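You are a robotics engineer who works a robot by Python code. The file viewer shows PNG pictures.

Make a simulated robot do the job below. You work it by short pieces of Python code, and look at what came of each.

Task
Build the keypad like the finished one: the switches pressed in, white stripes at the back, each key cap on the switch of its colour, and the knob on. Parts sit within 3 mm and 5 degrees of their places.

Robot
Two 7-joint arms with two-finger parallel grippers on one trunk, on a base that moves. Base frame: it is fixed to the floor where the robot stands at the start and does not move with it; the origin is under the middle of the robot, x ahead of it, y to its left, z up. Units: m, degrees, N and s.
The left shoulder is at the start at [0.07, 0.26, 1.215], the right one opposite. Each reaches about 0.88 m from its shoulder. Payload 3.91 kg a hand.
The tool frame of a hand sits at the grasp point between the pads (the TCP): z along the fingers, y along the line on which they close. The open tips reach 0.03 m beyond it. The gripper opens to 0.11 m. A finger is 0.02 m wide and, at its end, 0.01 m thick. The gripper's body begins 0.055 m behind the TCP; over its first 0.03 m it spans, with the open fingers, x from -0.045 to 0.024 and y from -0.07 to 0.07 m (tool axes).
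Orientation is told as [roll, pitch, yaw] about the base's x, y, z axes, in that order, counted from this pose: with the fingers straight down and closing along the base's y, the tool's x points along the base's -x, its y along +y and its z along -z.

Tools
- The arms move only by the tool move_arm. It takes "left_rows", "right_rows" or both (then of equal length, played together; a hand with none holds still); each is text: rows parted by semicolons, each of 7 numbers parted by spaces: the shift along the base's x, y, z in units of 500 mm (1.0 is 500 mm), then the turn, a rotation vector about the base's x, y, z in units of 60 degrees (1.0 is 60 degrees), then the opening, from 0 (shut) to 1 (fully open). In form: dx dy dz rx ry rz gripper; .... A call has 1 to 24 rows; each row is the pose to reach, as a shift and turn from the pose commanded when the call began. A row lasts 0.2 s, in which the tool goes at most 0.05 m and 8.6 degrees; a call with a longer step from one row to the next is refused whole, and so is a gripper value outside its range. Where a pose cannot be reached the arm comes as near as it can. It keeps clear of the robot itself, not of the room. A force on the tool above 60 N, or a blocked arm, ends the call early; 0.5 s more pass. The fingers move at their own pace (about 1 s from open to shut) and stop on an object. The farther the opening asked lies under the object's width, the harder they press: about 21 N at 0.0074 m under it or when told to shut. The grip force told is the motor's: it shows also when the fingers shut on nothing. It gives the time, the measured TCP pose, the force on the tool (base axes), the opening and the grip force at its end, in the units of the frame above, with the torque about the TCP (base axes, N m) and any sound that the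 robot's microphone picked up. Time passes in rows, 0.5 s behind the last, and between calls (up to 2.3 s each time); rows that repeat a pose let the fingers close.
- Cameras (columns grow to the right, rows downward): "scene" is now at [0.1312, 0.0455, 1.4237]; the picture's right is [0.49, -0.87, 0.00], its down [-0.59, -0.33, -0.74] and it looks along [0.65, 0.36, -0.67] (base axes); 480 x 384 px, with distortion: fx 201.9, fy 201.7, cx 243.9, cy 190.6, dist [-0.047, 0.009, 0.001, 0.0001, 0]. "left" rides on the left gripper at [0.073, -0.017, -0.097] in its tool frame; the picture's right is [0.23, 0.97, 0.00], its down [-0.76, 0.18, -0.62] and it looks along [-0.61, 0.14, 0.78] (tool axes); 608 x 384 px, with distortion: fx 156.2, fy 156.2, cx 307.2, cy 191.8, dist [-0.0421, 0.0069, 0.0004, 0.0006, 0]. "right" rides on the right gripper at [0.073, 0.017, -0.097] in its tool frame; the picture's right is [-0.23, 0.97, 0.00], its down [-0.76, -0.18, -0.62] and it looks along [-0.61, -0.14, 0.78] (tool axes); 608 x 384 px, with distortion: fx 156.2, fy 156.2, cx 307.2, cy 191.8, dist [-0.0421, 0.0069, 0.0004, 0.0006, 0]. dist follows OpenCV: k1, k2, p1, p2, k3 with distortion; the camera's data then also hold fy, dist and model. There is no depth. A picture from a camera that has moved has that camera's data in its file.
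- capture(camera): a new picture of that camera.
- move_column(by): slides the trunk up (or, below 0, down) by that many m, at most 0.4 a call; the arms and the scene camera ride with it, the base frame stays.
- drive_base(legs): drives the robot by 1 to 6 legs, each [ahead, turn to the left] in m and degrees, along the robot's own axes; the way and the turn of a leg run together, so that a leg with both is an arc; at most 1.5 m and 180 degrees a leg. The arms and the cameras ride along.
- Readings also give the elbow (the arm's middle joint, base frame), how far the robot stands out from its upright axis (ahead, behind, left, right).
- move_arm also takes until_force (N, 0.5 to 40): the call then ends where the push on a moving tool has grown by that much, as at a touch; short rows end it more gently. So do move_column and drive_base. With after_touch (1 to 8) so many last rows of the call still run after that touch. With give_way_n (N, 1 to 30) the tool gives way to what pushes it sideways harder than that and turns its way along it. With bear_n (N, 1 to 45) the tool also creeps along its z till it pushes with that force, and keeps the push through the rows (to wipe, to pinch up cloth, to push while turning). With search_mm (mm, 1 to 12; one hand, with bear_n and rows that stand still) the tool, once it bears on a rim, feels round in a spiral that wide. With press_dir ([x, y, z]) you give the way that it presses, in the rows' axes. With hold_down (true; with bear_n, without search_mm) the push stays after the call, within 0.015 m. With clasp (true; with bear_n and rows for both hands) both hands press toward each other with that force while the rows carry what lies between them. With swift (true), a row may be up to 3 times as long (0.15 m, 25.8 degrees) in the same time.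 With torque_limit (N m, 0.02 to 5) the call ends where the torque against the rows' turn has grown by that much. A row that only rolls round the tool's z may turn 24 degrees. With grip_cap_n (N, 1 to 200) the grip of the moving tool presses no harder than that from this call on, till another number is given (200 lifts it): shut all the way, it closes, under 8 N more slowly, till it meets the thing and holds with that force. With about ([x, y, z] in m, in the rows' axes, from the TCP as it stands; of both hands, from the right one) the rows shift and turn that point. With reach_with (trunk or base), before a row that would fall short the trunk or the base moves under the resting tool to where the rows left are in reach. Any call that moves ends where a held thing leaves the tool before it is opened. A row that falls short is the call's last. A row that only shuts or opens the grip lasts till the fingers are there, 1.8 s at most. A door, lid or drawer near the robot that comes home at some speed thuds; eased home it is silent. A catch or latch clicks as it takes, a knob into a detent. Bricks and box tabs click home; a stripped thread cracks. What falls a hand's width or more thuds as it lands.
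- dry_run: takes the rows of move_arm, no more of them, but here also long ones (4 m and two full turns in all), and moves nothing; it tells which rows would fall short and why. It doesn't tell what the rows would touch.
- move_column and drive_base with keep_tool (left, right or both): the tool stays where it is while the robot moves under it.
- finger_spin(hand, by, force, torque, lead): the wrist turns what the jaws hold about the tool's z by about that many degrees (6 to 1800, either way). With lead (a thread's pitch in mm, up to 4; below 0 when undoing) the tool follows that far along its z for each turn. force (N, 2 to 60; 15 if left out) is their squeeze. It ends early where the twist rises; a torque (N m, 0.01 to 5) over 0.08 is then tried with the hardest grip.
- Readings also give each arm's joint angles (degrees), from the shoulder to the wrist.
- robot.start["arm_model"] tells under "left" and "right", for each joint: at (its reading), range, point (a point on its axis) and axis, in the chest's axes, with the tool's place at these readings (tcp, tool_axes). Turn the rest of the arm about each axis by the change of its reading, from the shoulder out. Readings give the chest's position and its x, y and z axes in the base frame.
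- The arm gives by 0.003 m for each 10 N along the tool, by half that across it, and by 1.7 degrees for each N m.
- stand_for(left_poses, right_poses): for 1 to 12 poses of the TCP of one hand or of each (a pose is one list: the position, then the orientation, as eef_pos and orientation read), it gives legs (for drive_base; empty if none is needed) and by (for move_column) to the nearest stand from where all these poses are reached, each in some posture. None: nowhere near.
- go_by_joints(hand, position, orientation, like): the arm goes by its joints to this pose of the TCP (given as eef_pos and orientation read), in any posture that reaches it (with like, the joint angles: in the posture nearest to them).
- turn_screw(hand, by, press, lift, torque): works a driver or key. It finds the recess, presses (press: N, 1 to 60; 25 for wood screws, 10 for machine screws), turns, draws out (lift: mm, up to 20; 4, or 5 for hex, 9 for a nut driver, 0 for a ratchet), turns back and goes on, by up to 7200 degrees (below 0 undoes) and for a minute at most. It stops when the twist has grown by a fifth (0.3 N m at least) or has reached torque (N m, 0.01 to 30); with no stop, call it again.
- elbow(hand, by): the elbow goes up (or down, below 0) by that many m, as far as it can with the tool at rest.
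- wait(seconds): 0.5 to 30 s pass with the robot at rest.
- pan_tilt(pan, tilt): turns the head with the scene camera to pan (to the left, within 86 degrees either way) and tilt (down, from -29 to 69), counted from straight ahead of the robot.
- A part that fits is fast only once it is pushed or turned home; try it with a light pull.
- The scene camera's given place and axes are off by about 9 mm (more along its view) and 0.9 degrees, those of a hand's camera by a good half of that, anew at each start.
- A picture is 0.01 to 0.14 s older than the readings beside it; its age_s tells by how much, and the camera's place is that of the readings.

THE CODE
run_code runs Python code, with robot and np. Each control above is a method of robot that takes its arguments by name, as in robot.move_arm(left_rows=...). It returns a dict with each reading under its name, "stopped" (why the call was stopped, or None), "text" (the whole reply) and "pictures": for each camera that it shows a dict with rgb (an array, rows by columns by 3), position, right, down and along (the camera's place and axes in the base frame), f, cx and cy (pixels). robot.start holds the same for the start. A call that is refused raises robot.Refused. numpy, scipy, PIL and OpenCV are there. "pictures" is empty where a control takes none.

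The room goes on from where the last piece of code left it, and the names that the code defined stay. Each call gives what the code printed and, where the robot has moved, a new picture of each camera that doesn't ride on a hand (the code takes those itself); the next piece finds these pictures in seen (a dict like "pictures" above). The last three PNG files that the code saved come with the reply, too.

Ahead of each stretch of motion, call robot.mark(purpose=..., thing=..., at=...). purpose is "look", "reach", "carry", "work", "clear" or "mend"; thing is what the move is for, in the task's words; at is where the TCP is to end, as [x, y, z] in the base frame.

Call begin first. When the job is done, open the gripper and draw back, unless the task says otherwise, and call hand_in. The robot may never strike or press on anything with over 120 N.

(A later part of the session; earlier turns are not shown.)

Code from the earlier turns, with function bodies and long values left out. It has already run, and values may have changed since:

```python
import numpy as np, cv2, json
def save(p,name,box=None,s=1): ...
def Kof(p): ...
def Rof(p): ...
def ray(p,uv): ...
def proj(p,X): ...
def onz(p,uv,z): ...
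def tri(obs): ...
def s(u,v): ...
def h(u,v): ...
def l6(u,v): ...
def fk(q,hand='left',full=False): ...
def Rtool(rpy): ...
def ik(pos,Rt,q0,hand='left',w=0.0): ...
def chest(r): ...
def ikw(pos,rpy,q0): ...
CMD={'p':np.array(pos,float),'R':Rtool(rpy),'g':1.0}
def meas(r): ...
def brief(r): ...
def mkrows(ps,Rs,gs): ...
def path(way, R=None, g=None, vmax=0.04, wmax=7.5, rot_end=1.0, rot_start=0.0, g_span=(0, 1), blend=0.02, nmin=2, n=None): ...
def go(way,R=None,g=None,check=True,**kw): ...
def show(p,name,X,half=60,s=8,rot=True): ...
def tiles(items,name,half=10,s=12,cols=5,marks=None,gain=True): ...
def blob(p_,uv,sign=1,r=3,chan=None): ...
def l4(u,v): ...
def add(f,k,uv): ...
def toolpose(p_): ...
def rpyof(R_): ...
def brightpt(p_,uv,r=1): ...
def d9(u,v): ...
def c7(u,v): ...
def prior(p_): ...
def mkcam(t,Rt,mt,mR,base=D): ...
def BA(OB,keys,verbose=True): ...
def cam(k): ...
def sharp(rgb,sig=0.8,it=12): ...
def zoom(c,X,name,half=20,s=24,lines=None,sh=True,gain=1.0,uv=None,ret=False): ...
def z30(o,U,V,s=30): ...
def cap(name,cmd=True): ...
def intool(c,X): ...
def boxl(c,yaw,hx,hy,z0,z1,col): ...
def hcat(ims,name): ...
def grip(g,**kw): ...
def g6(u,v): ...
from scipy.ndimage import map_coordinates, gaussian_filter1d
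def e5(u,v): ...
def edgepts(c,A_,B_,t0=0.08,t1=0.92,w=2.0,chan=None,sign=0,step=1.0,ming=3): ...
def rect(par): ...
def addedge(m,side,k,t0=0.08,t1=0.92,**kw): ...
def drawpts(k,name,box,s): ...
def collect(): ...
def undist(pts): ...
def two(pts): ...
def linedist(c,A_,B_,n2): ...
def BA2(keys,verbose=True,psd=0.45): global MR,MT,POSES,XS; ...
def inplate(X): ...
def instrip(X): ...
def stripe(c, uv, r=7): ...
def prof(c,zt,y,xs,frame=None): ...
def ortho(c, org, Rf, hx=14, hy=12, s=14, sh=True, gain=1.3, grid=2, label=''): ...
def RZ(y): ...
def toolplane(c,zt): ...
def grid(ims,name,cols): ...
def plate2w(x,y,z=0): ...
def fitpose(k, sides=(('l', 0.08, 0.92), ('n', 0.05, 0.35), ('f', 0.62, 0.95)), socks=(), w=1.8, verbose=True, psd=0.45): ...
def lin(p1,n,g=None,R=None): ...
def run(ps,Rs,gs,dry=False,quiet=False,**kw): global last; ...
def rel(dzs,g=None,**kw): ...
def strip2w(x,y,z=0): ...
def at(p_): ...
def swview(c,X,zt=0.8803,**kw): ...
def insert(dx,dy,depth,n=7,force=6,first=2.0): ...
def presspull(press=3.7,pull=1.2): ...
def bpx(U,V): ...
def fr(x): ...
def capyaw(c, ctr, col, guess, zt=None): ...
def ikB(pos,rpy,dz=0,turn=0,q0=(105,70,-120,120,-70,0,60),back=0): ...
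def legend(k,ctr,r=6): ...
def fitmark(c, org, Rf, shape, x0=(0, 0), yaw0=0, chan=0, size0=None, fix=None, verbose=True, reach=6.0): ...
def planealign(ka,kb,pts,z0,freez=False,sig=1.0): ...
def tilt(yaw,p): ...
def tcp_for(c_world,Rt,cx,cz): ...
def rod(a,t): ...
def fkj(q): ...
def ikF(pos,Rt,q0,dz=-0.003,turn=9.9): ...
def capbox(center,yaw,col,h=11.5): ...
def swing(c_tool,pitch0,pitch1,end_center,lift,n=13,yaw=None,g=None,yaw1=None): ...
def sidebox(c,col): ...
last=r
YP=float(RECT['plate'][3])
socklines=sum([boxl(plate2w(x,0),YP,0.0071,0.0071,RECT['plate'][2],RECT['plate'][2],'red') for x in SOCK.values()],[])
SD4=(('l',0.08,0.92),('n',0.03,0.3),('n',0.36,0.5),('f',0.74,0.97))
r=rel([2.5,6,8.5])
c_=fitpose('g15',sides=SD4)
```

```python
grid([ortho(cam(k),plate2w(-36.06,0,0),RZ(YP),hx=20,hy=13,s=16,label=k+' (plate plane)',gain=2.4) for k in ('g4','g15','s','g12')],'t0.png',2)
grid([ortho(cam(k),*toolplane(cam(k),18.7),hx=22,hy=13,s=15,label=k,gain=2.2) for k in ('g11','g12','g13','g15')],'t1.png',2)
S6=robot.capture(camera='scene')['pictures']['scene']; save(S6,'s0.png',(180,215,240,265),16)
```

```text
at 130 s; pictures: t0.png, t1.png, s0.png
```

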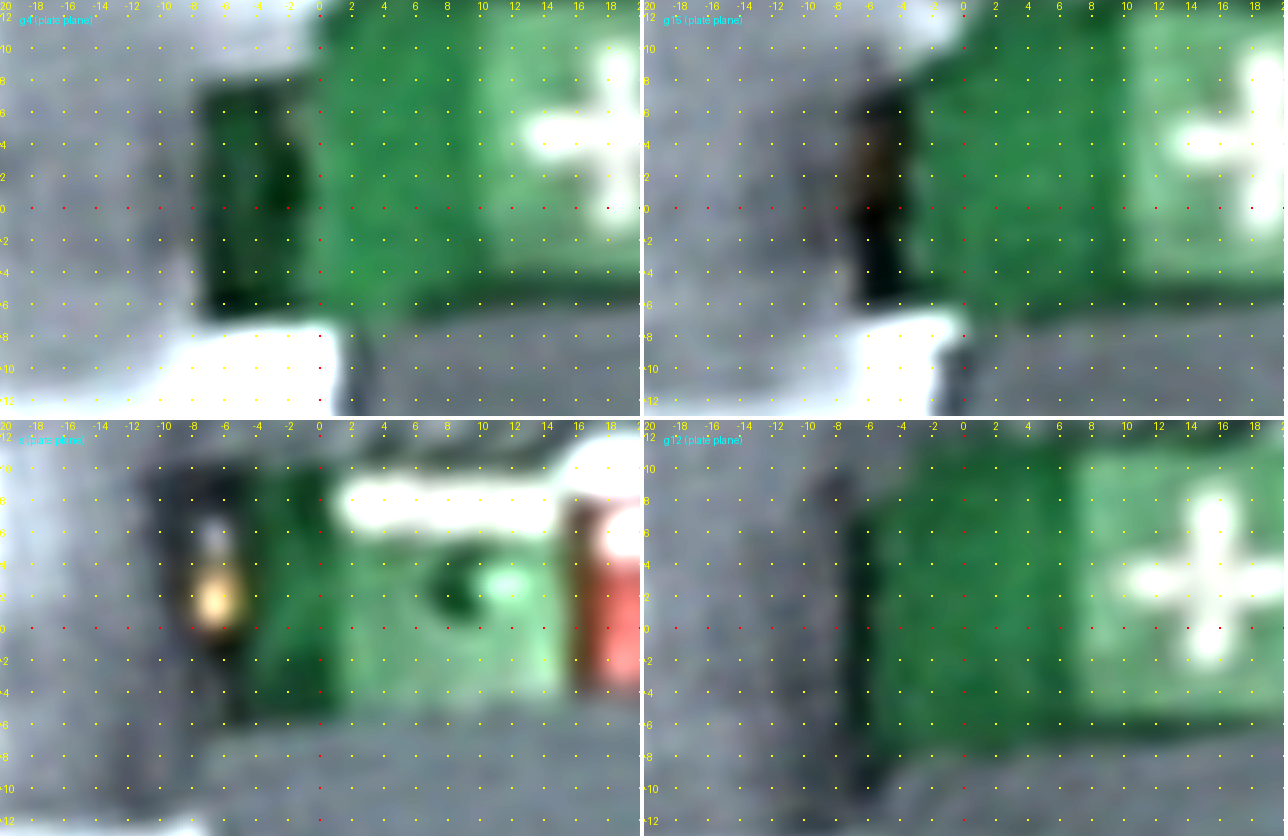

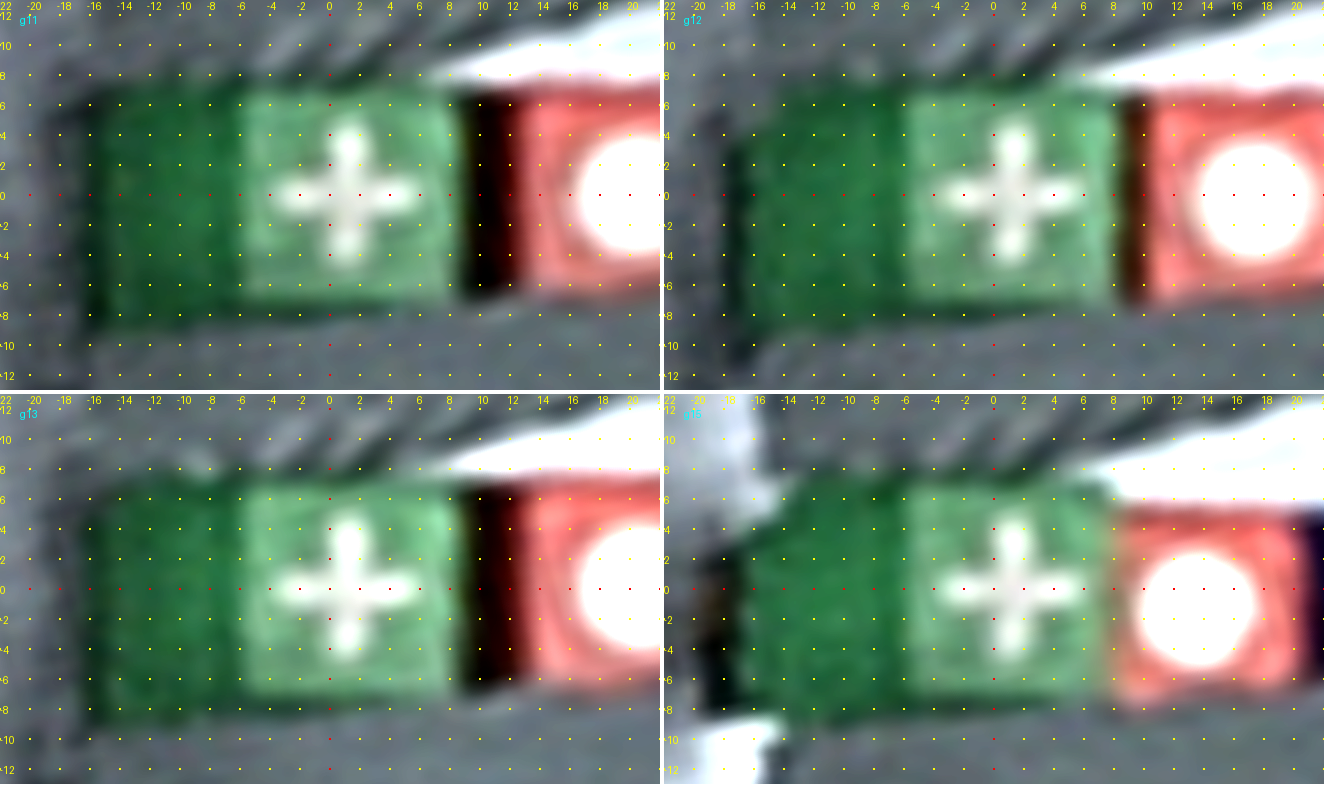

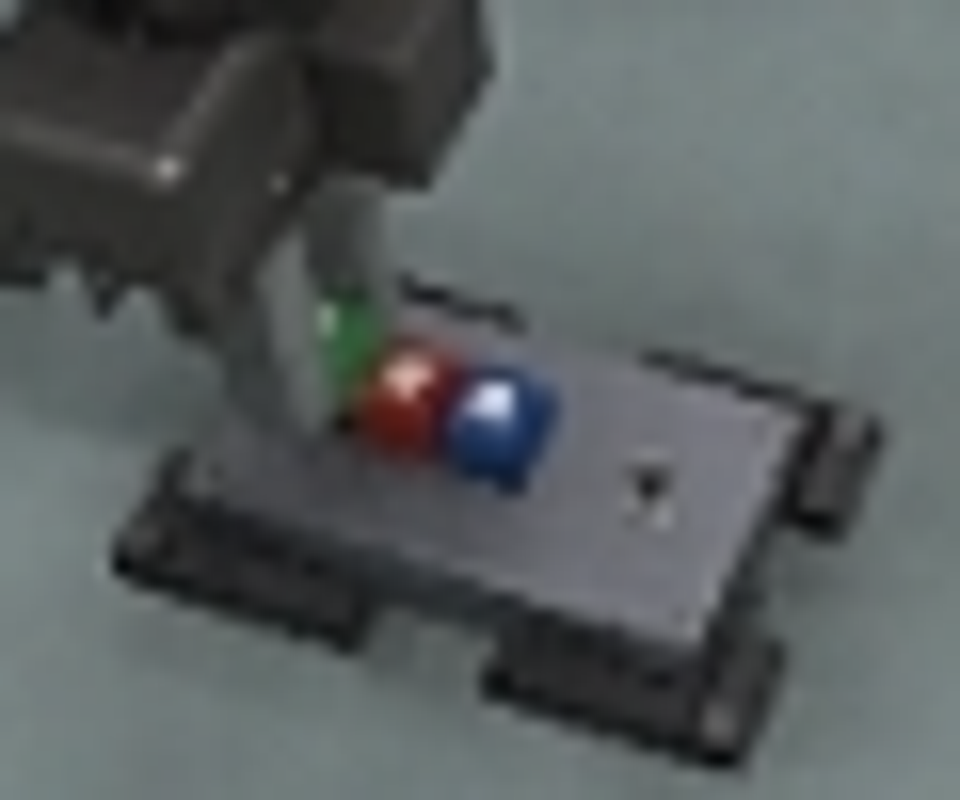

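```python
robot.mark(purpose='mend',thing='green switch with its cap: press it back into its socket',at=at(plate2w(-37.35,0,37.4)))
r=insert(0.2,-0.3,11.0,n=8,first=1.8,force=8)
cap('g16',cmd=False); c_=fitpose('g16',sides=SD4); m=fitmark(c_,plate2w(-36.06,0,18.3),RZ(YP),'cr',(0.5,0.1)); fitmark(c_,plate2w(-17.03,0,18.3),RZ(YP),'ci',(0.2,0.1))
print([k for k in r if 'mean' in k],[r[k] for k in r if 'mean' in k])
```

```text
{'clock': 131.9, 'stopped': "stopped in row 8 (left hand): the force on the tool changed by as much as was asked; the commanded pose now lies on the row's line, as far along as the tool got", 'left_eef_pos': [0.4461, 0.43, 0.9193], 'left_orientation': [0.1, 0.2, -69.5], 'left_ft_force': [0.1, -0.5, 0.5], 'left_wrist_torque': [-0.01, -0.02, -0.02], 'left_grip_width': 0.0172, 'left_grip_force': 21.3, 'left_joint angles': [99.1, 56.2, -118.6, 124.4, -69.8, -7.6, 76.3]}
  >> left joints allow a turn about the tool's z of: [250.0, -90.0]
  >> stopped in row 8 (left hand): the force on the tool changed by as much as was asked; the commanded pose now lies on the row's line, as far along as the tool got
g16 cam-tcp [0.4455 0.4307 0.9201] read [0.4461 0.43   0.9193] cmd [0.4458 0.4296 0.9193] rpy [  0.11   0.18 -69.49]
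g16 shift [-0.29 -0.81 -0.3  -0.    0.01  0.03] res px [-0.01  0.06 -0.14 -0.12  0.12  0.43  0.16  0.01] tcp in plate [-37.45  -0.07  37.35] cmd in plate None rpy [  0.1    0.17 -69.46]
mark cr [-0.01 -0.08 -0.1   4.76  0.67] rms 2.3
mark ci [0.5  0.02 0.   4.2  0.83] rms 2.9
[] []
at 132 s; pictures: scene
```

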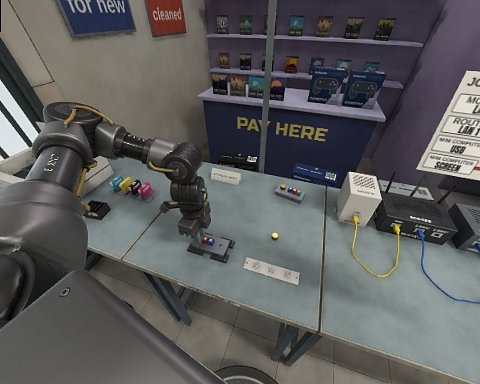

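```python
r=rel([-2,-3.6,-5,-6,-6.5,-6.5,-6.5],until_force=22)
cap('g17',cmd=False); c_=fitpose('g17',sides=SD4); m=fitmark(c_,plate2w(-36.06,0,18.3),RZ(YP),'cr',(0.5,0.1)); fitmark(c_,plate2w(-17.03,0,18.3),RZ(YP),'ci',(0.2,0.1))
print(fitmark(c_,*toolplane(c_,18.7),'cr',(1.2,0.1),verbose=False).round(2))
print([ (k,r[k]) for k in r if 'mean' in k])
```

```text
{'clock': 133.5, 'stopped': None, 'left_eef_pos': [0.4461, 0.4297, 0.919], 'left_orientation': [0.4, 0.2, -69.4], 'left_ft_force': [0.7, 0.9, 15.7], 'left_wrist_torque': [0.03, 0.03, -0.02], 'left_grip_width': 0.0172, 'left_grip_force': 20.6, 'left_joint angles': [98.9, 56.3, -118.5, 124.2, -69.7, -7.9, 76.0]}
  >> left joints allow a turn about the tool's z of: [250.0, -90.0]
g17 cam-tcp [0.4445 0.4303 0.918 ] read [0.4461 0.4297 0.919 ] cmd [0.4458 0.4296 0.9128] rpy [  0.38   0.16 -69.45]
g17 shift [ 0.16 -0.85  0.38 -0.    0.    0.03] res px [ 0.02  0.05 -0.17 -0.17  0.07  0.38  0.05 -0.06] tcp in plate [-37.1   -0.27  36.78] cmd in plate None rpy [  0.38   0.16 -69.43]
mark cr [-0.05 -0.28 -0.34  4.69  0.67] rms 2.5
mark ci [ 0.47  0.03 -0.    4.24  0.82] rms 3.3
[ 1.2  -0.09 -0.17  4.7   0.67]
[('left_mean force', [0.08, 1.15, 16.36]), ('right_mean force', [-0.32, 0.05, 0.13])]
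at 134 s; pictures: scene
```

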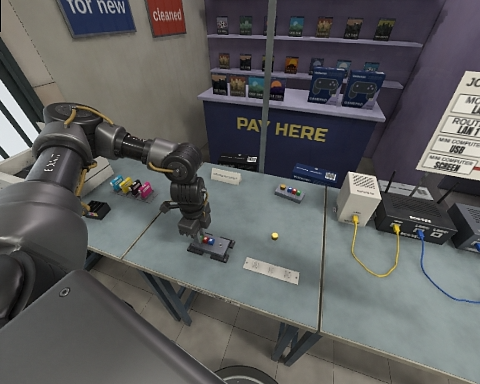

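```python
r=rel([3,5.8,6.2,6.2]); print([ (k,r[k]) for k in r if 'left_mean' in k])
cap('g18',cmd=False); c_=fitpose('g18',sides=SD4); m=fitmark(c_,plate2w(-36.06,0,18.3),RZ(YP),'cr',(0.5,0.1))
r=rel(list(np.arange(1,8)*0.3)+[2.1,2.1],until_force=2.5); print([ (k,r[k]) for k in r if 'left_mean' in k])
cap('g19',cmd=False); c_=fitpose('g19',sides=SD4); m=fitmark(c_,plate2w(-36.06,0,18.3),RZ(YP),'cr',(0.5,0.1)); fitmark(c_,plate2w(-17.03,0,18.3),RZ(YP),'ci',(0.2,0.1))
```

```text
{'clock': 134.4, 'stopped': None, 'left_eef_pos': [0.446, 0.4299, 0.9194], 'left_orientation': [0.2, 0.1, -69.3], 'left_ft_force': [0.5, 0.4, 0.4], 'left_wrist_torque': [-0.02, -0.05, 0.01], 'left_grip_width': 0.0172, 'left_grip_force': 20.7, 'left_joint angles': [99.0, 56.3, -118.4, 124.4, -69.9, -7.6, 76.2]}
  >> left joints allow a turn about the tool's z of: [250.0, -90.0]
[]
g18 cam-tcp [0.4455 0.4294 0.9196] read [0.446  0.4299 0.9194] cmd [0.4458 0.4296 0.919 ] rpy [ 1.900e-01  5.000e-02 -6.941e+01]
g18 shift [-0.27 -0.22 -0.28 -0.    0.01  0.03] res px [ 0.01 -0.   -0.14 -0.15  0.11  0.42  0.06  0.04] tcp in plate [-37.36  -0.17  37.17] cmd in plate None rpy [ 1.900e-01  5.000e-02 -6.938e+01]
mark cr [ 0.02 -0.16  0.03  4.73  0.66] rms 2.5
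{'clock': 135.9, 'stopped': "stopped in row 5 (left hand): the force on the tool changed by as much as was asked; the commanded pose now lies on the row's line, as far along as the tool got", 'left_eef_pos': [0.4456, 0.43, 0.9204], 'left_orientation': [0.1, 0.2, -69.4], 'left_ft_force': [0.0, -0.2, 0.6], 'left_wrist_torque': [0.0, -0.01, 0.01], 'left_grip_width': 0.0172, 'left_grip_force': 20.9, 'left_joint angles': [99.2, 56.3, -118.3, 124.5, -70.1, -7.4, 76.4]}
  >> left joints allow a turn about the tool's z of: [250.0, -90.0]
  >> stopped in row 5 (left hand): the force on the tool changed by as much as was asked; the commanded pose now lies on the row's line, as far along as the tool got
[]
g19 cam-tcp [0.444  0.4303 0.9211] read [0.4456 0.43   0.9204] cmd [0.4458 0.4296 0.9204] rpy [  0.1    0.16 -69.47]
g19 shift [ 0.77 -0.59 -0.07 -0.   -0.    0.03] res px [ 0.03  0.05 -0.11 -0.12  0.14  0.46  0.13 -0.03] tcp in plate [-37.44  -0.    38.59] cmd in plate None rpy [  0.1    0.16 -69.44]
mark cr [ 0.91  0.12 -0.24  4.77  0.69] rms 2.3
mark ci [0.44 0.04 0.   4.23 0.86] rms 3.6
at 136 s; pictures: scene
```

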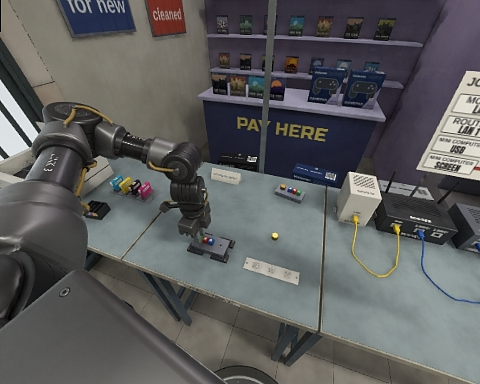

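```python
def profplate(k,ys,xs,z=0):
    c=cam(k); out=[]
    for y in ys:
        q=proj(c,np.array([plate2w(x,y,z) for x in xs])); out.append(np.stack([map_coordinates(c['rgb'][...,i].astype(float),[q[:,1],q[:,0]],order=3) for i in range(3)],1))
    return np.mean(out,0)
xs=np.arange(-48,-36,0.5)
print('x   ',' '.join('%5.1f'%(x+36.06) for x in xs))
for k in ('g7','g8','g9','g10','g11','g12','g13','g14','g15','g16','g17','g18','g19'):
    P_=profplate(k,np.arange(-5,5.1,1),xs); print('%-4s'%k,' '.join('%5.0f'%v for v in P_[:,1]),'z',inplate(cam(k)['tcp'])[2])
print()
for k in ('g7','g8','g9','g10','g11','g12','g13','g14','g15','g16','g17','g18','g19'):
    P_=profplate(k,np.arange(-5,5.1,1),xs); print('%-4s'%k,' '.join('%5.0f'%v for v in P_[:,1]-P_[:,0]))
grid([ortho(cam(k),plate2w(-40,0,0),RZ(YP),hx=12,hy=12,s=13,label=k,gain=2.6,grid=4) for k in ('g8','g11','g12','g13','g14','g16','g18','g19')],'t0.png',4)
```

```text
x    -11.9 -11.4 -10.9 -10.4  -9.9  -9.4  -8.9  -8.4  -7.9  -7.4  -6.9  -6.4  -5.9  -5.4  -4.9  -4.4  -3.9  -3.4  -2.9  -2.4  -1.9  -1.4  -0.9  -0.4
g7      50    49    48    46    45    43    42    39    36    33    29    28    28    30    33    36    39    41    42    43    44    45    46    47 z 38.78
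g8      45    44    42    40    38    35    33    31    30    28    28    28    30    32    35    37    39    41    42    43    43    44    44    45 z 38.4
g9      49    46    44    41    38    35    33    32    31    31    30    31    33    37    40    42    43    44    44    44    45    45    46    47 z 37.42
g10     52    50    46    43    40    37    36    35    34    33    33    34    36    40    43    45    47    47    48    48    48    49    49    50 z 37.49
g11     45    43    41    38    35    32    30    28    27    25    24    24    27    30    33    35    36    37    38    38    40    41    42    43 z 37.64
g12     44    42    41    39    38    37    36    35    32    28    24    23    26    31    35    38    40    42    44    45    45    46    46    46 z 41.06
g13     50    47    44    41    38    36    33    31    30    28    28    29    31    35    37    39    41    41    42    42    43    45    46    46 z 37.05
g14     47    45    44    41    39    36    33    31    29    28    28    28    30    32    34    37    39    40    40    41    41    42    43    44 z 38.33
g15     48    46    45    43    42    41    40    39    37    33    28    23    18    16    16    19    23    29    36    40    43    45    46    48 z 46.24
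g16     49    46    43    40    36    33    32    32    31    30    30    32    35    38    41    42    43    43    44    44    45    46    47    48 z 37.35
g17     53    50    47    44    40    37    35    34    32    30    29    30    33    36    40    41    42    43    44    45    46    48    49    50 z 36.78
g18     51    49    45    42    38    36    34    33    32    31    31    32    35    39    42    44    45    45    46    46    47    48    49    50 z 37.17
g19     47    45    43    41    38    35    32    31    31    31    31    32    33    35    38    40    42    43    43    43    44    45    46    47 z 38.59

g7       5     5     4     4     5     5     6     7     8    10    13    15    17    19    21    22    24    25    26    27    28    29    29    30
g8       4     4     4     4     5     5     6     8     9    12    14    16    18    20    21    22    23    24    25    26    27    28    29    29
g9       4     4     4     4     4     5     6     7     9    12    14    17    19    21    23    25    26    27    27    28    28    29    29    29
g10      5     5     5     5     5     5     6     8    10    13    16    19    22    23    25    26    28    29    29    30    31    31    32    32
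g11      4     3     3     3     4     4     5     7     8    10    12    14    16    18    20    21    22    23    24    25    26    27    27    28
g12      4     4     4     4     4     4     4     4     5     7     9    11    14    17    20    22    24    26    27    28    29    29    29    30
g13      4     4     4     4     5     5     6     7     9    11    13    16    17    19    21    23    24    25    26    27    27    28    29    29
g14      4     4     4     4     4     4     4     5     7     9    11    14    17    19    21    22    24    25    25    26    27    28    28    29
g15      5     5     4     4     4     4     3     3     3     2     2     2     2     3     5     7    10    14    17    21    24    26    27    29
g16      4     4     5     5     5     5     7     8    11    13    16    18    20    22    24    25    26    26    27    28    29    30    30    31
g17      5     5     5     5     5     5     5     7     8    11    13    16    18    20    22    24    25    26    27    28    29    30    30    31
g18      4     4     4     4     5     5     6     8    10    13    15    18    20    23    24    26    27    28    28    29    30    30    31    31
g19      4     4     4     4     4     4     5     6     8    10    13    15    18    21    22    24    25    26    27    27    28    29    30    30
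at 136 s; pictures: t0.png
```

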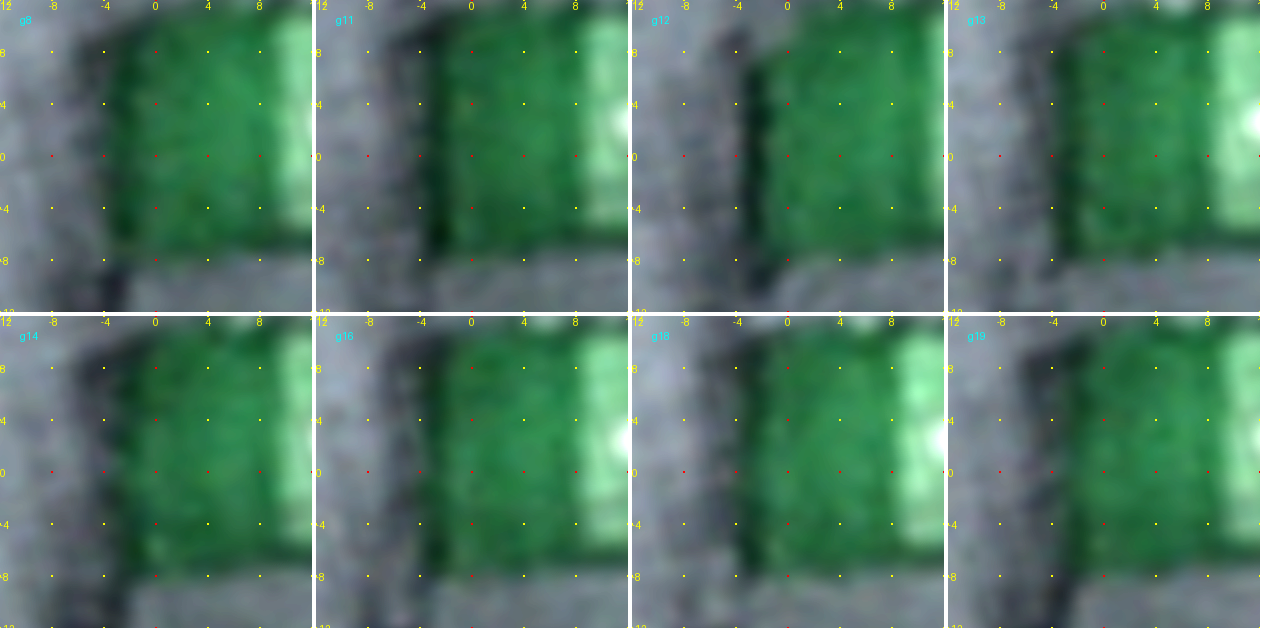

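```python
robot.mark(purpose='mend',thing='green switch: take it right out and insert it afresh',at=at(plate2w(-37.35,0,37.4)))
r=rel([4,12,20,24])
cap('g20'); c_=fitpose('g20',sides=(('l',0.08,0.92),('n',0.03,0.3),('n',0.36,0.6),('f',0.6,0.97)))
print(fitmark(c_,*toolplane(c_,18.7),'cr',(1.2,0.1),verbose=False).round(2))
hcat([zoom(c_,None,None,uv=(306,168),half=28,s=12,gain=1.6,ret=True,lines=socklines),ortho(c_,*toolplane(c_,18.7),hx=24,hy=13,s=14,gain=2.0)],'l0.png')
R2=robot.capture(camera='right')['pictures']['right']; print(proj(R2,c_['tcp']))
S6=robot.capture(camera='scene')['pictures']['scene']; save(S6,'s0.png',(180,210,240,260),16)
```

```text
{'clock': 137.1, 'stopped': None, 'left_eef_pos': [0.4447, 0.4291, 0.9447], 'left_orientation': [0.1, 0.1, -69.3], 'left_ft_force': [-0.1, -0.2, 1.2], 'left_wrist_torque': [0.03, 0.02, -0.04], 'left_grip_width': 0.0172, 'left_grip_force': 21.0, 'left_joint angles': [102.2, 56.8, -117.0, 126.4, -72.7, -4.5, 78.1]}
  >> left joints allow a turn about the tool's z of: [250.0, -90.0]
g20 cam-tcp [0.4447 0.4282 0.9434] read [0.4447 0.4291 0.9447] cmd [0.4458 0.4296 0.9444] rpy [  0.1    0.11 -69.41]
g20 shift [ 0.32 -0.25 -0.29  0.   -0.    0.03] res px [ 0.04  0.   -0.13 -0.12  0.19  0.78  0.83 -0.14] tcp in plate [-36.73  -0.48  61.79] cmd in plate [-37.41   0.25  62.33] rpy [  0.1    0.11 -69.39]
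[ 1.23 -0.08 -0.3   4.77  0.69]
[[1492.90682734 -371.71017338]]
at 137 s; pictures: scene, l0.png, s0.png
```

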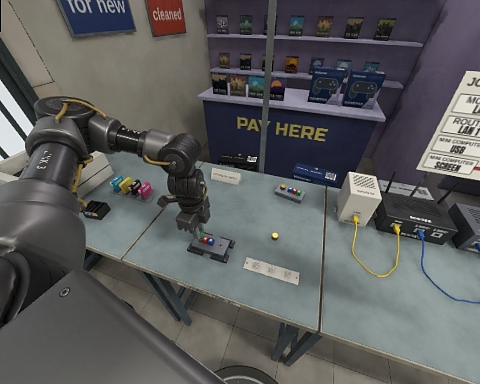

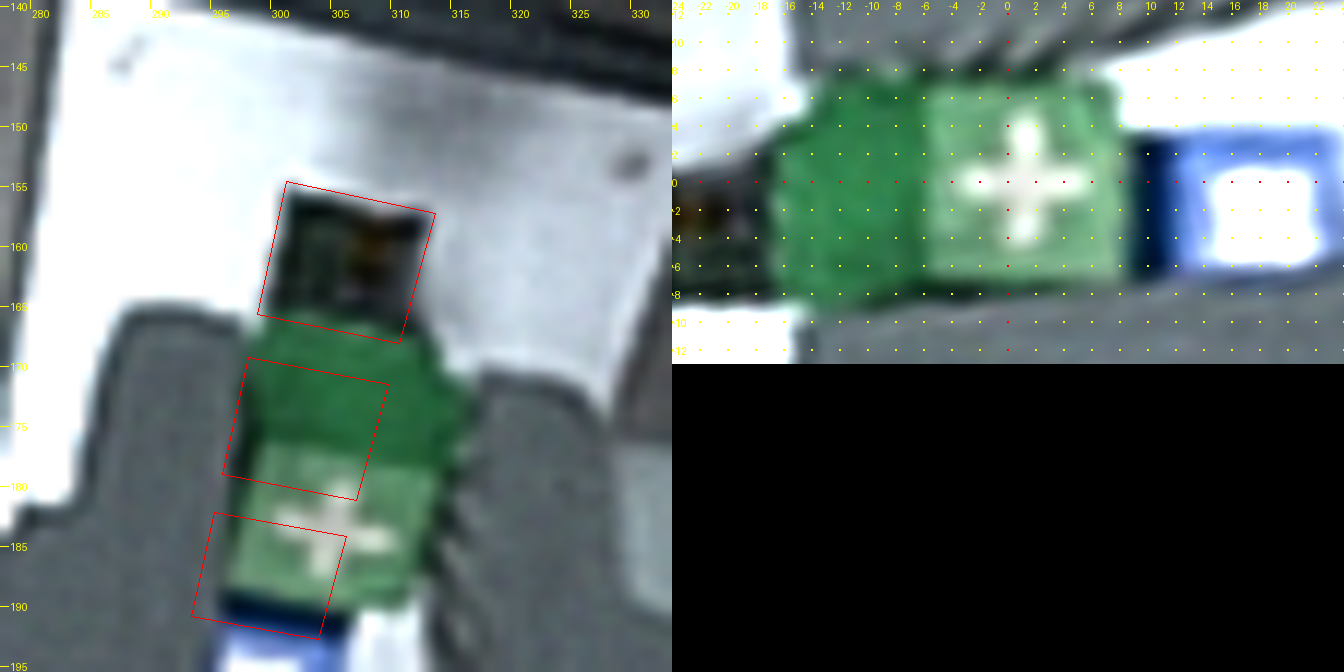

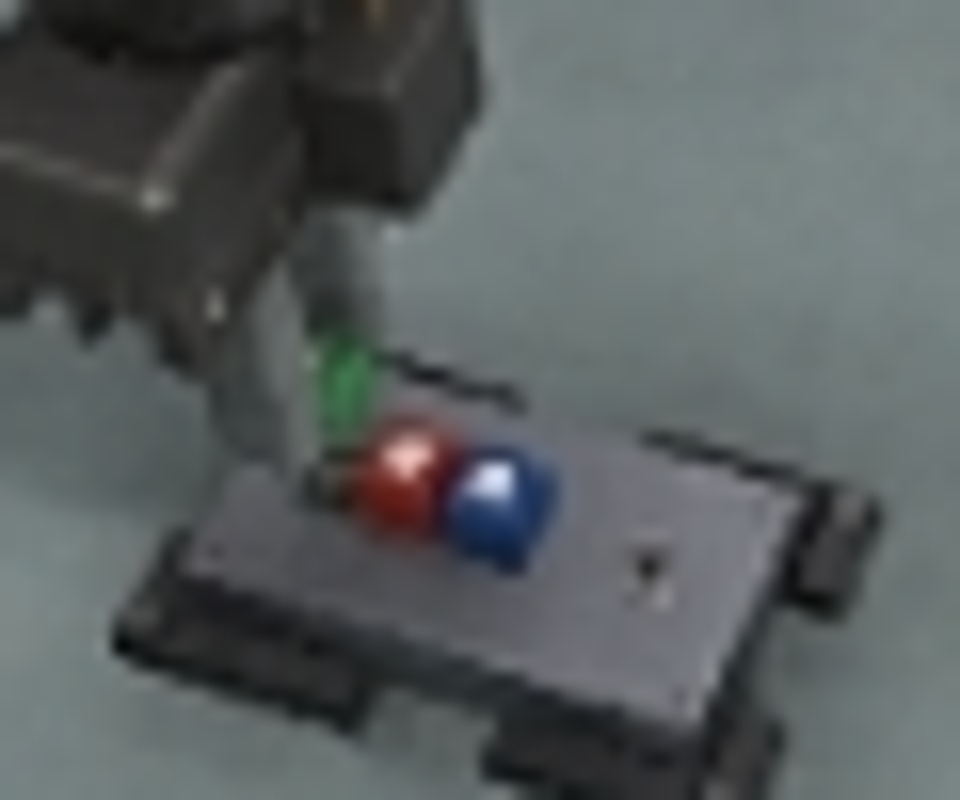

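```python
go([CMD['p']+RZ(YP)@np.array([-0.3,0.2,0])*1e-3+[0,0,-0.016]],vmax=0.008,check=False,quiet=True)
cap('g21'); c_=fitpose('g21',sides=SD4); tp=inplate(c_['tcp'])
dx=-37.35-tp[0]; dy=0.05-tp[1]; print(dx,dy); assert abs(dx)<1.5 and abs(dy)<1.2
r=insert(dx,dy,tp[2]-37.4+4.0,n=9,first=1.5,force=12)
cap('g22',cmd=False); c_=fitpose('g22',sides=SD4); m=fitmark(c_,plate2w(-36.06,0,18.3),RZ(YP),'cr',(0.5,0.1)); fitmark(c_,plate2w(-17.03,0,18.3),RZ(YP),'ci',(0.2,0.1))
```

```text
g21 cam-tcp [0.4448 0.4301 0.9285] read [0.4451 0.4307 0.9272] cmd [0.4459 0.43   0.9284] rpy [  0.07   0.12 -69.46]
g21 shift [-0.04 -0.55  0.13 -0.    0.    0.03] res px [ 0.06 -0.   -0.31 -0.14  0.12  0.7   0.05 -0.03] tcp in plate [-37.71  -0.27  46.08] cmd in plate [-37.71   0.45  46.33] rpy [  0.07   0.11 -69.43]
0.35999999999999943 0.32
{'clock': 140.1, 'stopped': None, 'left_eef_pos': [0.4464, 0.4288, 0.9201], 'left_orientation': [0.2, 0.2, -69.4], 'left_ft_force': [-1.2, 0.8, 8.9], 'left_wrist_torque': [0.05, -0.01, -0.01], 'left_grip_width': 0.0172, 'left_grip_force': 20.6, 'left_joint angles': [98.3, 56.3, -117.5, 124.2, -70.4, -7.7, 76.2]}
  >> left joints allow a turn about the tool's z of: [250.0, -90.0]
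g22 cam-tcp [0.4436 0.4294 0.9188] read [0.4464 0.4288 0.9201] cmd [0.4463 0.4297 0.9157] rpy [  0.2    0.17 -69.42]
g22 shift [ 0.86  0.1  -0.23  0.   -0.    0.03] res px [-0.02  0.04 -0.05 -0.1   0.06  0.41  0.06  0.01] tcp in plate [-37.     0.12  37.13] cmd in plate None rpy [  0.21   0.18 -69.4 ]
mark cr [ 0.3   0.12 -0.04  4.76  0.67] rms 2.4
mark ci [ 0.56 -0.04 -0.    4.26  0.86] rms 3.4
at 140 s; pictures: scene
```

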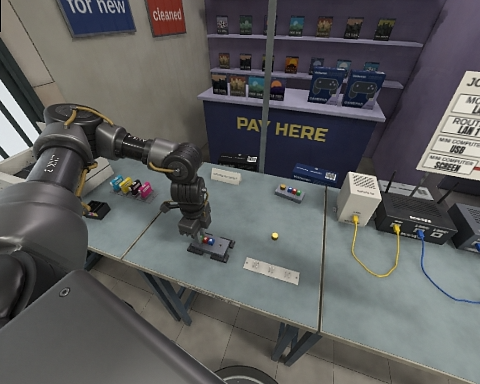

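```python
r=rel([-1.5,-3,-4.5,-6,-7,-7,-7],until_force=25)
cap('g23',cmd=False); c_=fitpose('g23',sides=SD4); m=fitmark(c_,plate2w(-36.06,0,18.3),RZ(YP),'cr',(0.5,0.1)); fitmark(c_,plate2w(-17.03,0,18.3),RZ(YP),'ci',(0.2,0.1))
print(fitmark(c_,*toolplane(c_,18.7),'cr',(1.2,0.1),verbose=False).round(2))
print([ (k,r[k]) for k in r if 'left_mean' in k])
```

```text
{'clock': 141.7, 'stopped': None, 'left_eef_pos': [0.4451, 0.4295, 0.9159], 'left_orientation': [0.4, 0.3, -69.5], 'left_ft_force': [0.4, 0.5, 16.0], 'left_wrist_torque': [0.04, 0.01, 0.01], 'left_grip_width': 0.0175, 'left_grip_force': 21.0, 'left_joint angles': [97.6, 56.3, -117.4, 123.9, -70.0, -8.4, 75.7]}
  >> left joints allow a turn about the tool's z of: [250.0, -90.0]
g23 cam-tcp [0.4457 0.4295 0.9154] read [0.4451 0.4295 0.9159] cmd [0.4463 0.4297 0.9087] rpy [  0.42   0.23 -69.54]
g23 shift [ 0.41 -0.62 -0.31 -0.    0.    0.03] res px [ 0.01  0.05 -0.07 -0.12  0.15  0.4   0.11  0.04] tcp in plate [-3.674e+01 -3.000e-02  3.328e+01] cmd in plate None rpy [  0.41   0.23 -69.51]
mark cr [0.01 0.04 0.48 4.65 0.73] rms 2.9
mark ci [ 0.57  0.06 -0.    4.25  0.73] rms 2.4
[3.41 0.47 0.7  4.8  0.72]
[('left_mean force', [-0.35, 0.96, 16.3])]
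at 142 s; pictures: scene
```

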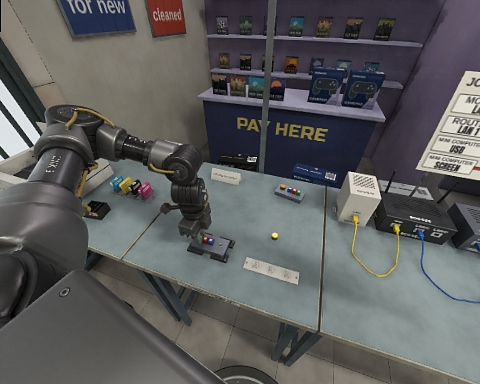

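```python
p1=CMD['p']+[0,0,0.0062]
r=run([CMD['p']+[0,0,0.003],p1,p1],[CMD['R']]*3,[0.0,0.0,0.22])
cap('g24',cmd=False); c_=fitpose('g24',sides=(('l',0.08,0.92),('n',0.03,0.3),('f',0.82,0.97))); m=fitmark(c_,plate2w(-36.06,0,18.3),RZ(YP),'cr',(0.5,0.1)); fitmark(c_,plate2w(-17.03,0,18.3),RZ(YP),'ci',(0.2,0.1))
zoom(c_,None,'l0.png',uv=(306,185),half=30,s=13,gain=1.5)
```

```text
{'clock': 142.8, 'stopped': None, 'left_eef_pos': [0.4447, 0.4312, 0.9152], 'left_orientation': [0.2, 0.2, -69.5], 'left_ft_force': [-0.2, -0.4, -0.3], 'left_wrist_torque': [0.0, 0.0, 0.0], 'left_grip_width': 0.0242, 'left_grip_force': 0.0, 'left_joint angles': [97.6, 56.5, -117.4, 124.0, -70.2, -8.3, 75.7]}
  >> left joints allow a turn about the tool's z of: [250.0, -90.0]
g24 cam-tcp [0.4453 0.4301 0.9139] read [0.4447 0.4312 0.9152] cmd [0.4463 0.4297 0.9149] rpy [  0.18   0.14 -69.6 ]
g24 shift [ 0.01 -0.42  0.19 -0.    0.   -0.  ] res px [ 0.02  0.02  0.02 -0.03  0.1  -0.1 ] tcp in plate [-38.26  -0.32  32.68] cmd in plate None rpy [  0.17   0.14 -69.6 ]
mark cr [ 0.11  0.1  -0.38  4.66  0.59] rms 1.6
mark ci [0.54 0.06 0.   4.2  0.75] rms 1.6
l0.png origin 276 155 scale 13
at 143 s; pictures: scene, l0.png
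```

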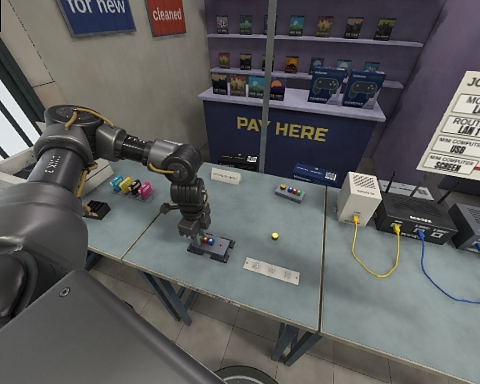

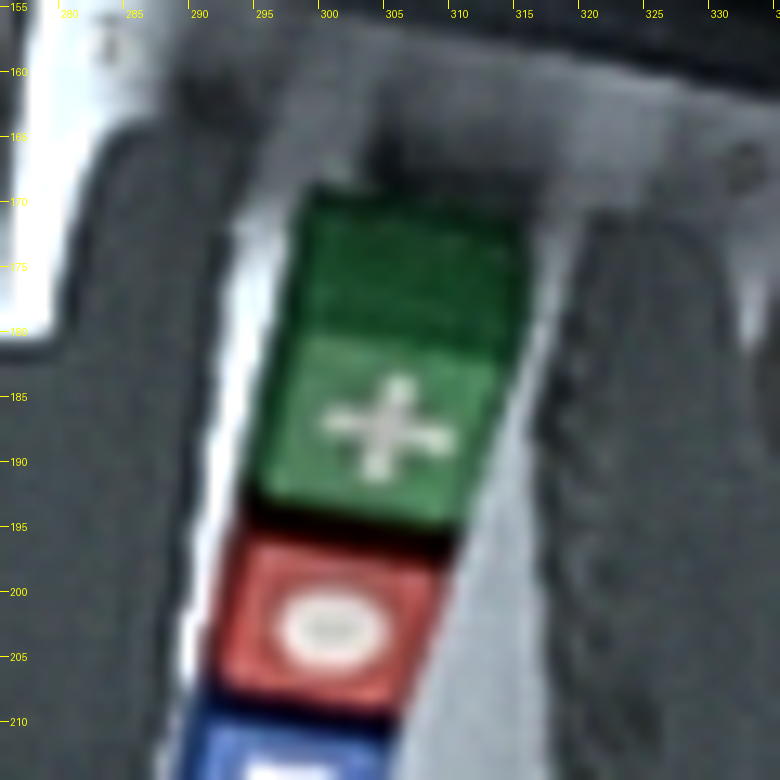

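```python
robot.mark(purpose='mend',thing='green key: press it in with the fingertips',at=at(plate2w(-37,0,48.5)))
p0=CMD['p'].copy(); top=p0+[0,0,0.021]+RZ(YP)@np.array([1.0,0.3,0])*1e-3
r=run([p0+[0,0,0.006],p0+[0,0,0.015],top,top],[CMD['R']]*4,[0.22,0.22,0.22,0.0])
cap('g25'); c_=fitpose('g25',sides=(('l',0.08,0.92),('n',0.03,0.3),('n',0.36,0.6),('f',0.6,0.97)))
tp=inplate(c_['tcp']); assert tp[2]>50.5
dep=tp[2]-48.7
r=rel([-dep*0.6,-dep,-dep-2,-dep-4,-dep-6,-dep-8,-dep-9.5,-dep-9.5,-dep-9.5],until_force=32)
cap('g26',cmd=False); c_=fitpose('g26',sides=(('l',0.08,0.92),('n',0.03,0.3),('n',0.36,0.6),('f',0.6,0.97)))
print([ (k,r[k]) for k in r if 'left_mean' in k])
zoom(c_,None,'l0.png',uv=(306,175),half=30,s=13,gain=1.5)
```

```text
{'clock': 144.5, 'stopped': None, 'left_eef_pos': [0.4464, 0.4283, 0.9361], 'left_orientation': [0.2, 0.2, -69.5], 'left_ft_force': [0.4, 0.3, 0.7], 'left_wrist_torque': [0.0, 0.01, 0.0], 'left_grip_width': 0.0001, 'left_grip_force': 14.9, 'left_joint angles': [100.2, 56.8, -116.1, 125.6, -72.5, -5.7, 77.2]}
  >> left joints allow a turn about the tool's z of: [250.0, -90.0]
g25 cam-tcp [0.4471 0.4299 0.9355] read [0.4464 0.4283 0.9361] cmd [0.447  0.4289 0.9359] rpy [  0.19   0.16 -69.52]
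g25 shift [-0.4   0.05 -0.14 -0.    0.01  0.02] res px [-0.07  0.05 -0.15  0.    0.    0.17 -0.07  0.1 ] tcp in plate [-36.71   0.61  53.63] cmd in plate [-36.35   1.07  53.85] rpy [  0.19   0.16 -69.5 ]
{'clock': 146.5, 'stopped': None, 'left_eef_pos': [0.4468, 0.4283, 0.9294], 'left_orientation': [0.6, 0.3, -69.5], 'left_ft_force': [-2.4, 2.1, 20.7], 'left_wrist_torque': [0.08, 0.1, -0.03], 'left_grip_width': 0.0001, 'left_grip_force': 16.0, 'left_joint angles': [99.5, 56.2, -117.8, 124.5, -70.7, -7.1, 76.6]}
  >> left joints allow a turn about the tool's z of: [250.0, -90.0]
g26 cam-tcp [0.4459 0.4295 0.9288] read [0.4468 0.4283 0.9294] cmd [0.447  0.4289 0.9215] rpy [  0.53   0.26 -69.53]
g26 shift [ 0.28 -0.29  0.46 -0.   -0.    0.02] res px [-0.04  0.08 -0.12 -0.03  0.03  0.07 -0.15  0.04] tcp in plate [-36.2    0.67  47.47] cmd in plate None rpy [  0.53   0.25 -69.51]
[('left_mean force', [-2.04, 2.67, 21.74])]
l0.png origin 276 145 scale 13
at 147 s; pictures: scene, l0.png
```

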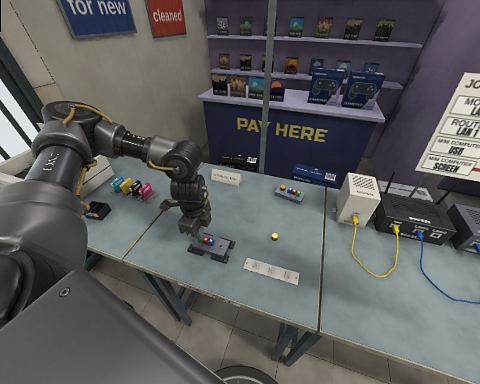

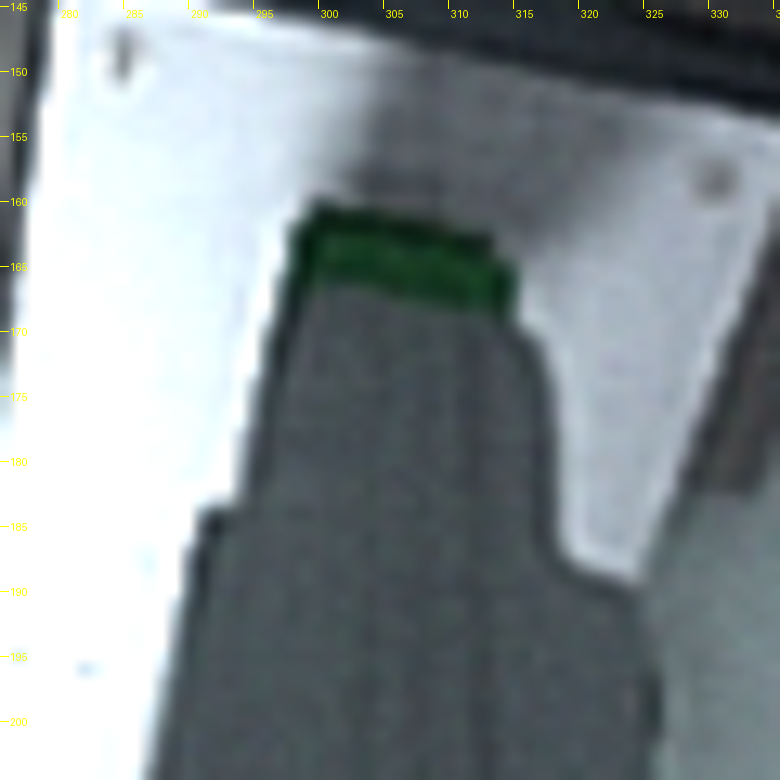

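```python
robot.mark(purpose='mend',thing='green key cap: take it off its switch',at=at(plate2w(-38,0,35)))
# command that put the tool at (-36.7,0.6,53.6) over the plate
up_=top.copy()
dn=up_+RZ(YP)@np.array([-1.3,-0.5,0])*1e-3+[0,0,-0.0186]
mid_=up_+RZ(YP)@np.array([-1.3,-0.5,0])*1e-3+[0,0,-0.002]
r=run([CMD['p']+[0,0,0.007],up_,up_,mid_,(mid_+dn)/2,dn],[CMD['R']]*6,[0.0,0.0,0.25,0.25,0.25,0.25])
cap('g27'); c_=fitpose('g27',sides=(('l',0.08,0.92),('n',0.03,0.3),('f',0.82,0.97))); m=fitmark(c_,plate2w(-36.06,0,18.3),RZ(YP),'cr',(0.5,0.1)); fitmark(c_,plate2w(-17.03,0,18.3),RZ(YP),'ci',(0.2,0.1))
zoom(c_,None,'l0.png',uv=(306,185),half=30,s=13,gain=1.5)
```

```text
{'clock': 148.6, 'stopped': None, 'left_eef_pos': [0.4449, 0.4307, 0.9177], 'left_orientation': [-0.2, 0.1, -69.5], 'left_ft_force': [0.5, 0.9, -0.5], 'left_wrist_torque': [0.01, 0.0, 0.0], 'left_grip_width': 0.0282, 'left_grip_force': 0.1, 'left_joint angles': [97.5, 56.2, -117.7, 123.5, -69.8, -7.9, 75.4]}
  >> left joints allow a turn about the tool's z of: [250.0, -90.0]
g27 cam-tcp [0.445  0.4296 0.917 ] read [0.4449 0.4307 0.9177] cmd [0.446  0.43   0.9173] rpy [ -0.2    0.07 -69.56]
g27 shift [-0.57 -0.21 -0.16 -0.    0.01 -0.02] res px [ 0.03 -0.03  0.5  -0.79  0.19 -0.1 ] tcp in plate [-38.04  -0.66  35.1 ] cmd in plate [-37.65   0.57  35.25] rpy [ -0.2    0.07 -69.58]
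mark cr [ 0.69 -0.03 -0.43  4.67  0.67] rms 1.8
mark ci [ 0.88 -0.16  0.    4.25  0.74] rms 2.1
l0.png origin 276 155 scale 13
at 149 s; pictures: scene, l0.png
```

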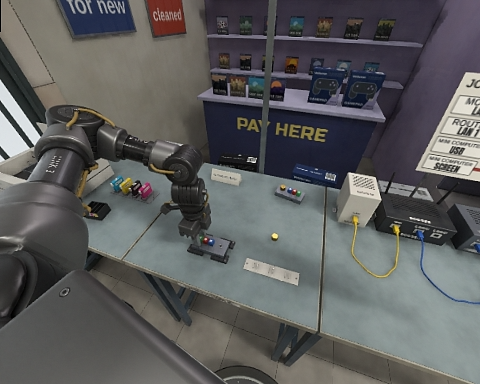

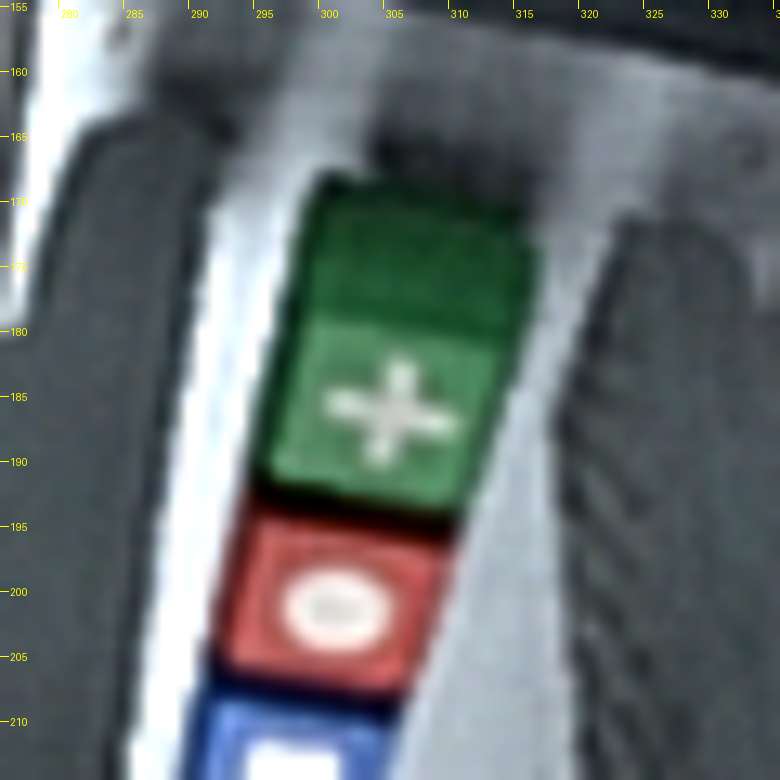

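```python
p1=CMD['p']+RZ(YP)@np.array([0,0.5,0])*1e-3
r=run([p1,p1],[CMD['R']]*2,[0.25,0.0])
def status(k,sides=SD4):
    cap(k,cmd=False); c=fitpose(k,sides=sides)
    a=fitmark(c,plate2w(-36.06,0,18.3),RZ(YP),'cr',(0.5,0.1),verbose=False); b=fitmark(c,plate2w(-17.03,0,18.3),RZ(YP),'ci',(0.2,0.1),verbose=False); d=fitmark(c,*toolplane(c,16.5),'cr',(2,0.1),verbose=False)
    print('green',a.round(2),'red',b.round(2),'green in tool',d.round(2),[(k_,last[k_]) for k_ in last if 'left_mean' in k_]); return c
status('g28')
R0_=CMD['R'].copy(); p0=CMD['p'].copy()
angs=[0.7,1.4,2.1,2.8,3.5,4.2,4.2]
r=run([p0]*len(angs),[RZ(a)@R0_ for a in angs],[0.0]*len(angs),torque_limit=0.15)
if r['stopped']: CMD['p']=p0; CMD['R']=RZ(r['left_orientation'][2]+69.5)@R0_
c_=status('g29')
zoom(c_,None,'l0.png',uv=(306,185),half=30,s=13,gain=1.5)
```

```text
{'clock': 149.3, 'stopped': None, 'left_eef_pos': [0.446, 0.4295, 0.9165], 'left_orientation': [-0.2, 0.1, -69.5], 'left_ft_force': [0.0, 0.5, 0.0], 'left_wrist_torque': [0.01, 0.01, -0.01], 'left_grip_width': 0.0173, 'left_grip_force': 21.1, 'left_joint angles': [97.5, 56.1, -117.7, 123.4, -69.8, -7.8, 75.6]}
  >> left joints allow a turn about the tool's z of: [250.0, -90.0]
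g28 cam-tcp [0.4465 0.4301 0.9173] read [0.446  0.4295 0.9165] cmd [0.4465 0.4301 0.9173] rpy [-1.900e-01  6.000e-02 -6.954e+01]
g28 shift [ 0.05 -0.7   0.08 -0.    0.    0.03] res px [-0.01  0.07 -0.16 -0.14  0.11  0.36  0.07 -0.01] tcp in plate [-36.74   0.5   34.91] cmd in plate None rpy [-2.000e-01  6.000e-02 -6.951e+01]
green [0.41 0.48 0.51 4.76 0.72] red [0.53 0.   0.   4.26 0.79] green in tool [1.04 0.02 0.59 4.76 0.73] []
{'clock': 150.8, 'stopped': None, 'left_eef_pos': [0.4457, 0.4299, 0.9166], 'left_orientation': [-0.3, -0.1, -65.3], 'left_ft_force': [-0.9, -3.4, 0.0], 'left_wrist_torque': [-0.18, 0.08, -0.08], 'left_grip_width': 0.0172, 'left_grip_force': 21.0, 'left_joint angles': [97.3, 56.5, -117.3, 123.5, -69.8, -7.8, 79.4]}
  >> left joints allow a turn about the tool's z of: [250.0, -90.0]
g29 cam-tcp [0.4456 0.4293 0.9173] read [0.4457 0.4299 0.9166] cmd [0.4465 0.4301 0.9173] rpy [ -0.25  -0.11 -65.32]
g29 shift [ 0.33 -0.21  0.03 -0.   -0.    0.02] res px [ 0.    0.03 -0.03 -0.09 -0.03  0.28  0.06 -0.03] tcp in plate [-37.15   0.31  34.91] cmd in plate None rpy [ -0.25  -0.12 -65.31]
green [0.06 0.29 5.21 4.78 0.72] red [0.55 0.14 0.   4.24 0.79] green in tool [ 1.03 -0.04  1.04  4.77  0.72] []
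l0.png origin 276 155 scale 13
at 151 s; pictures: scene, l0.png
```

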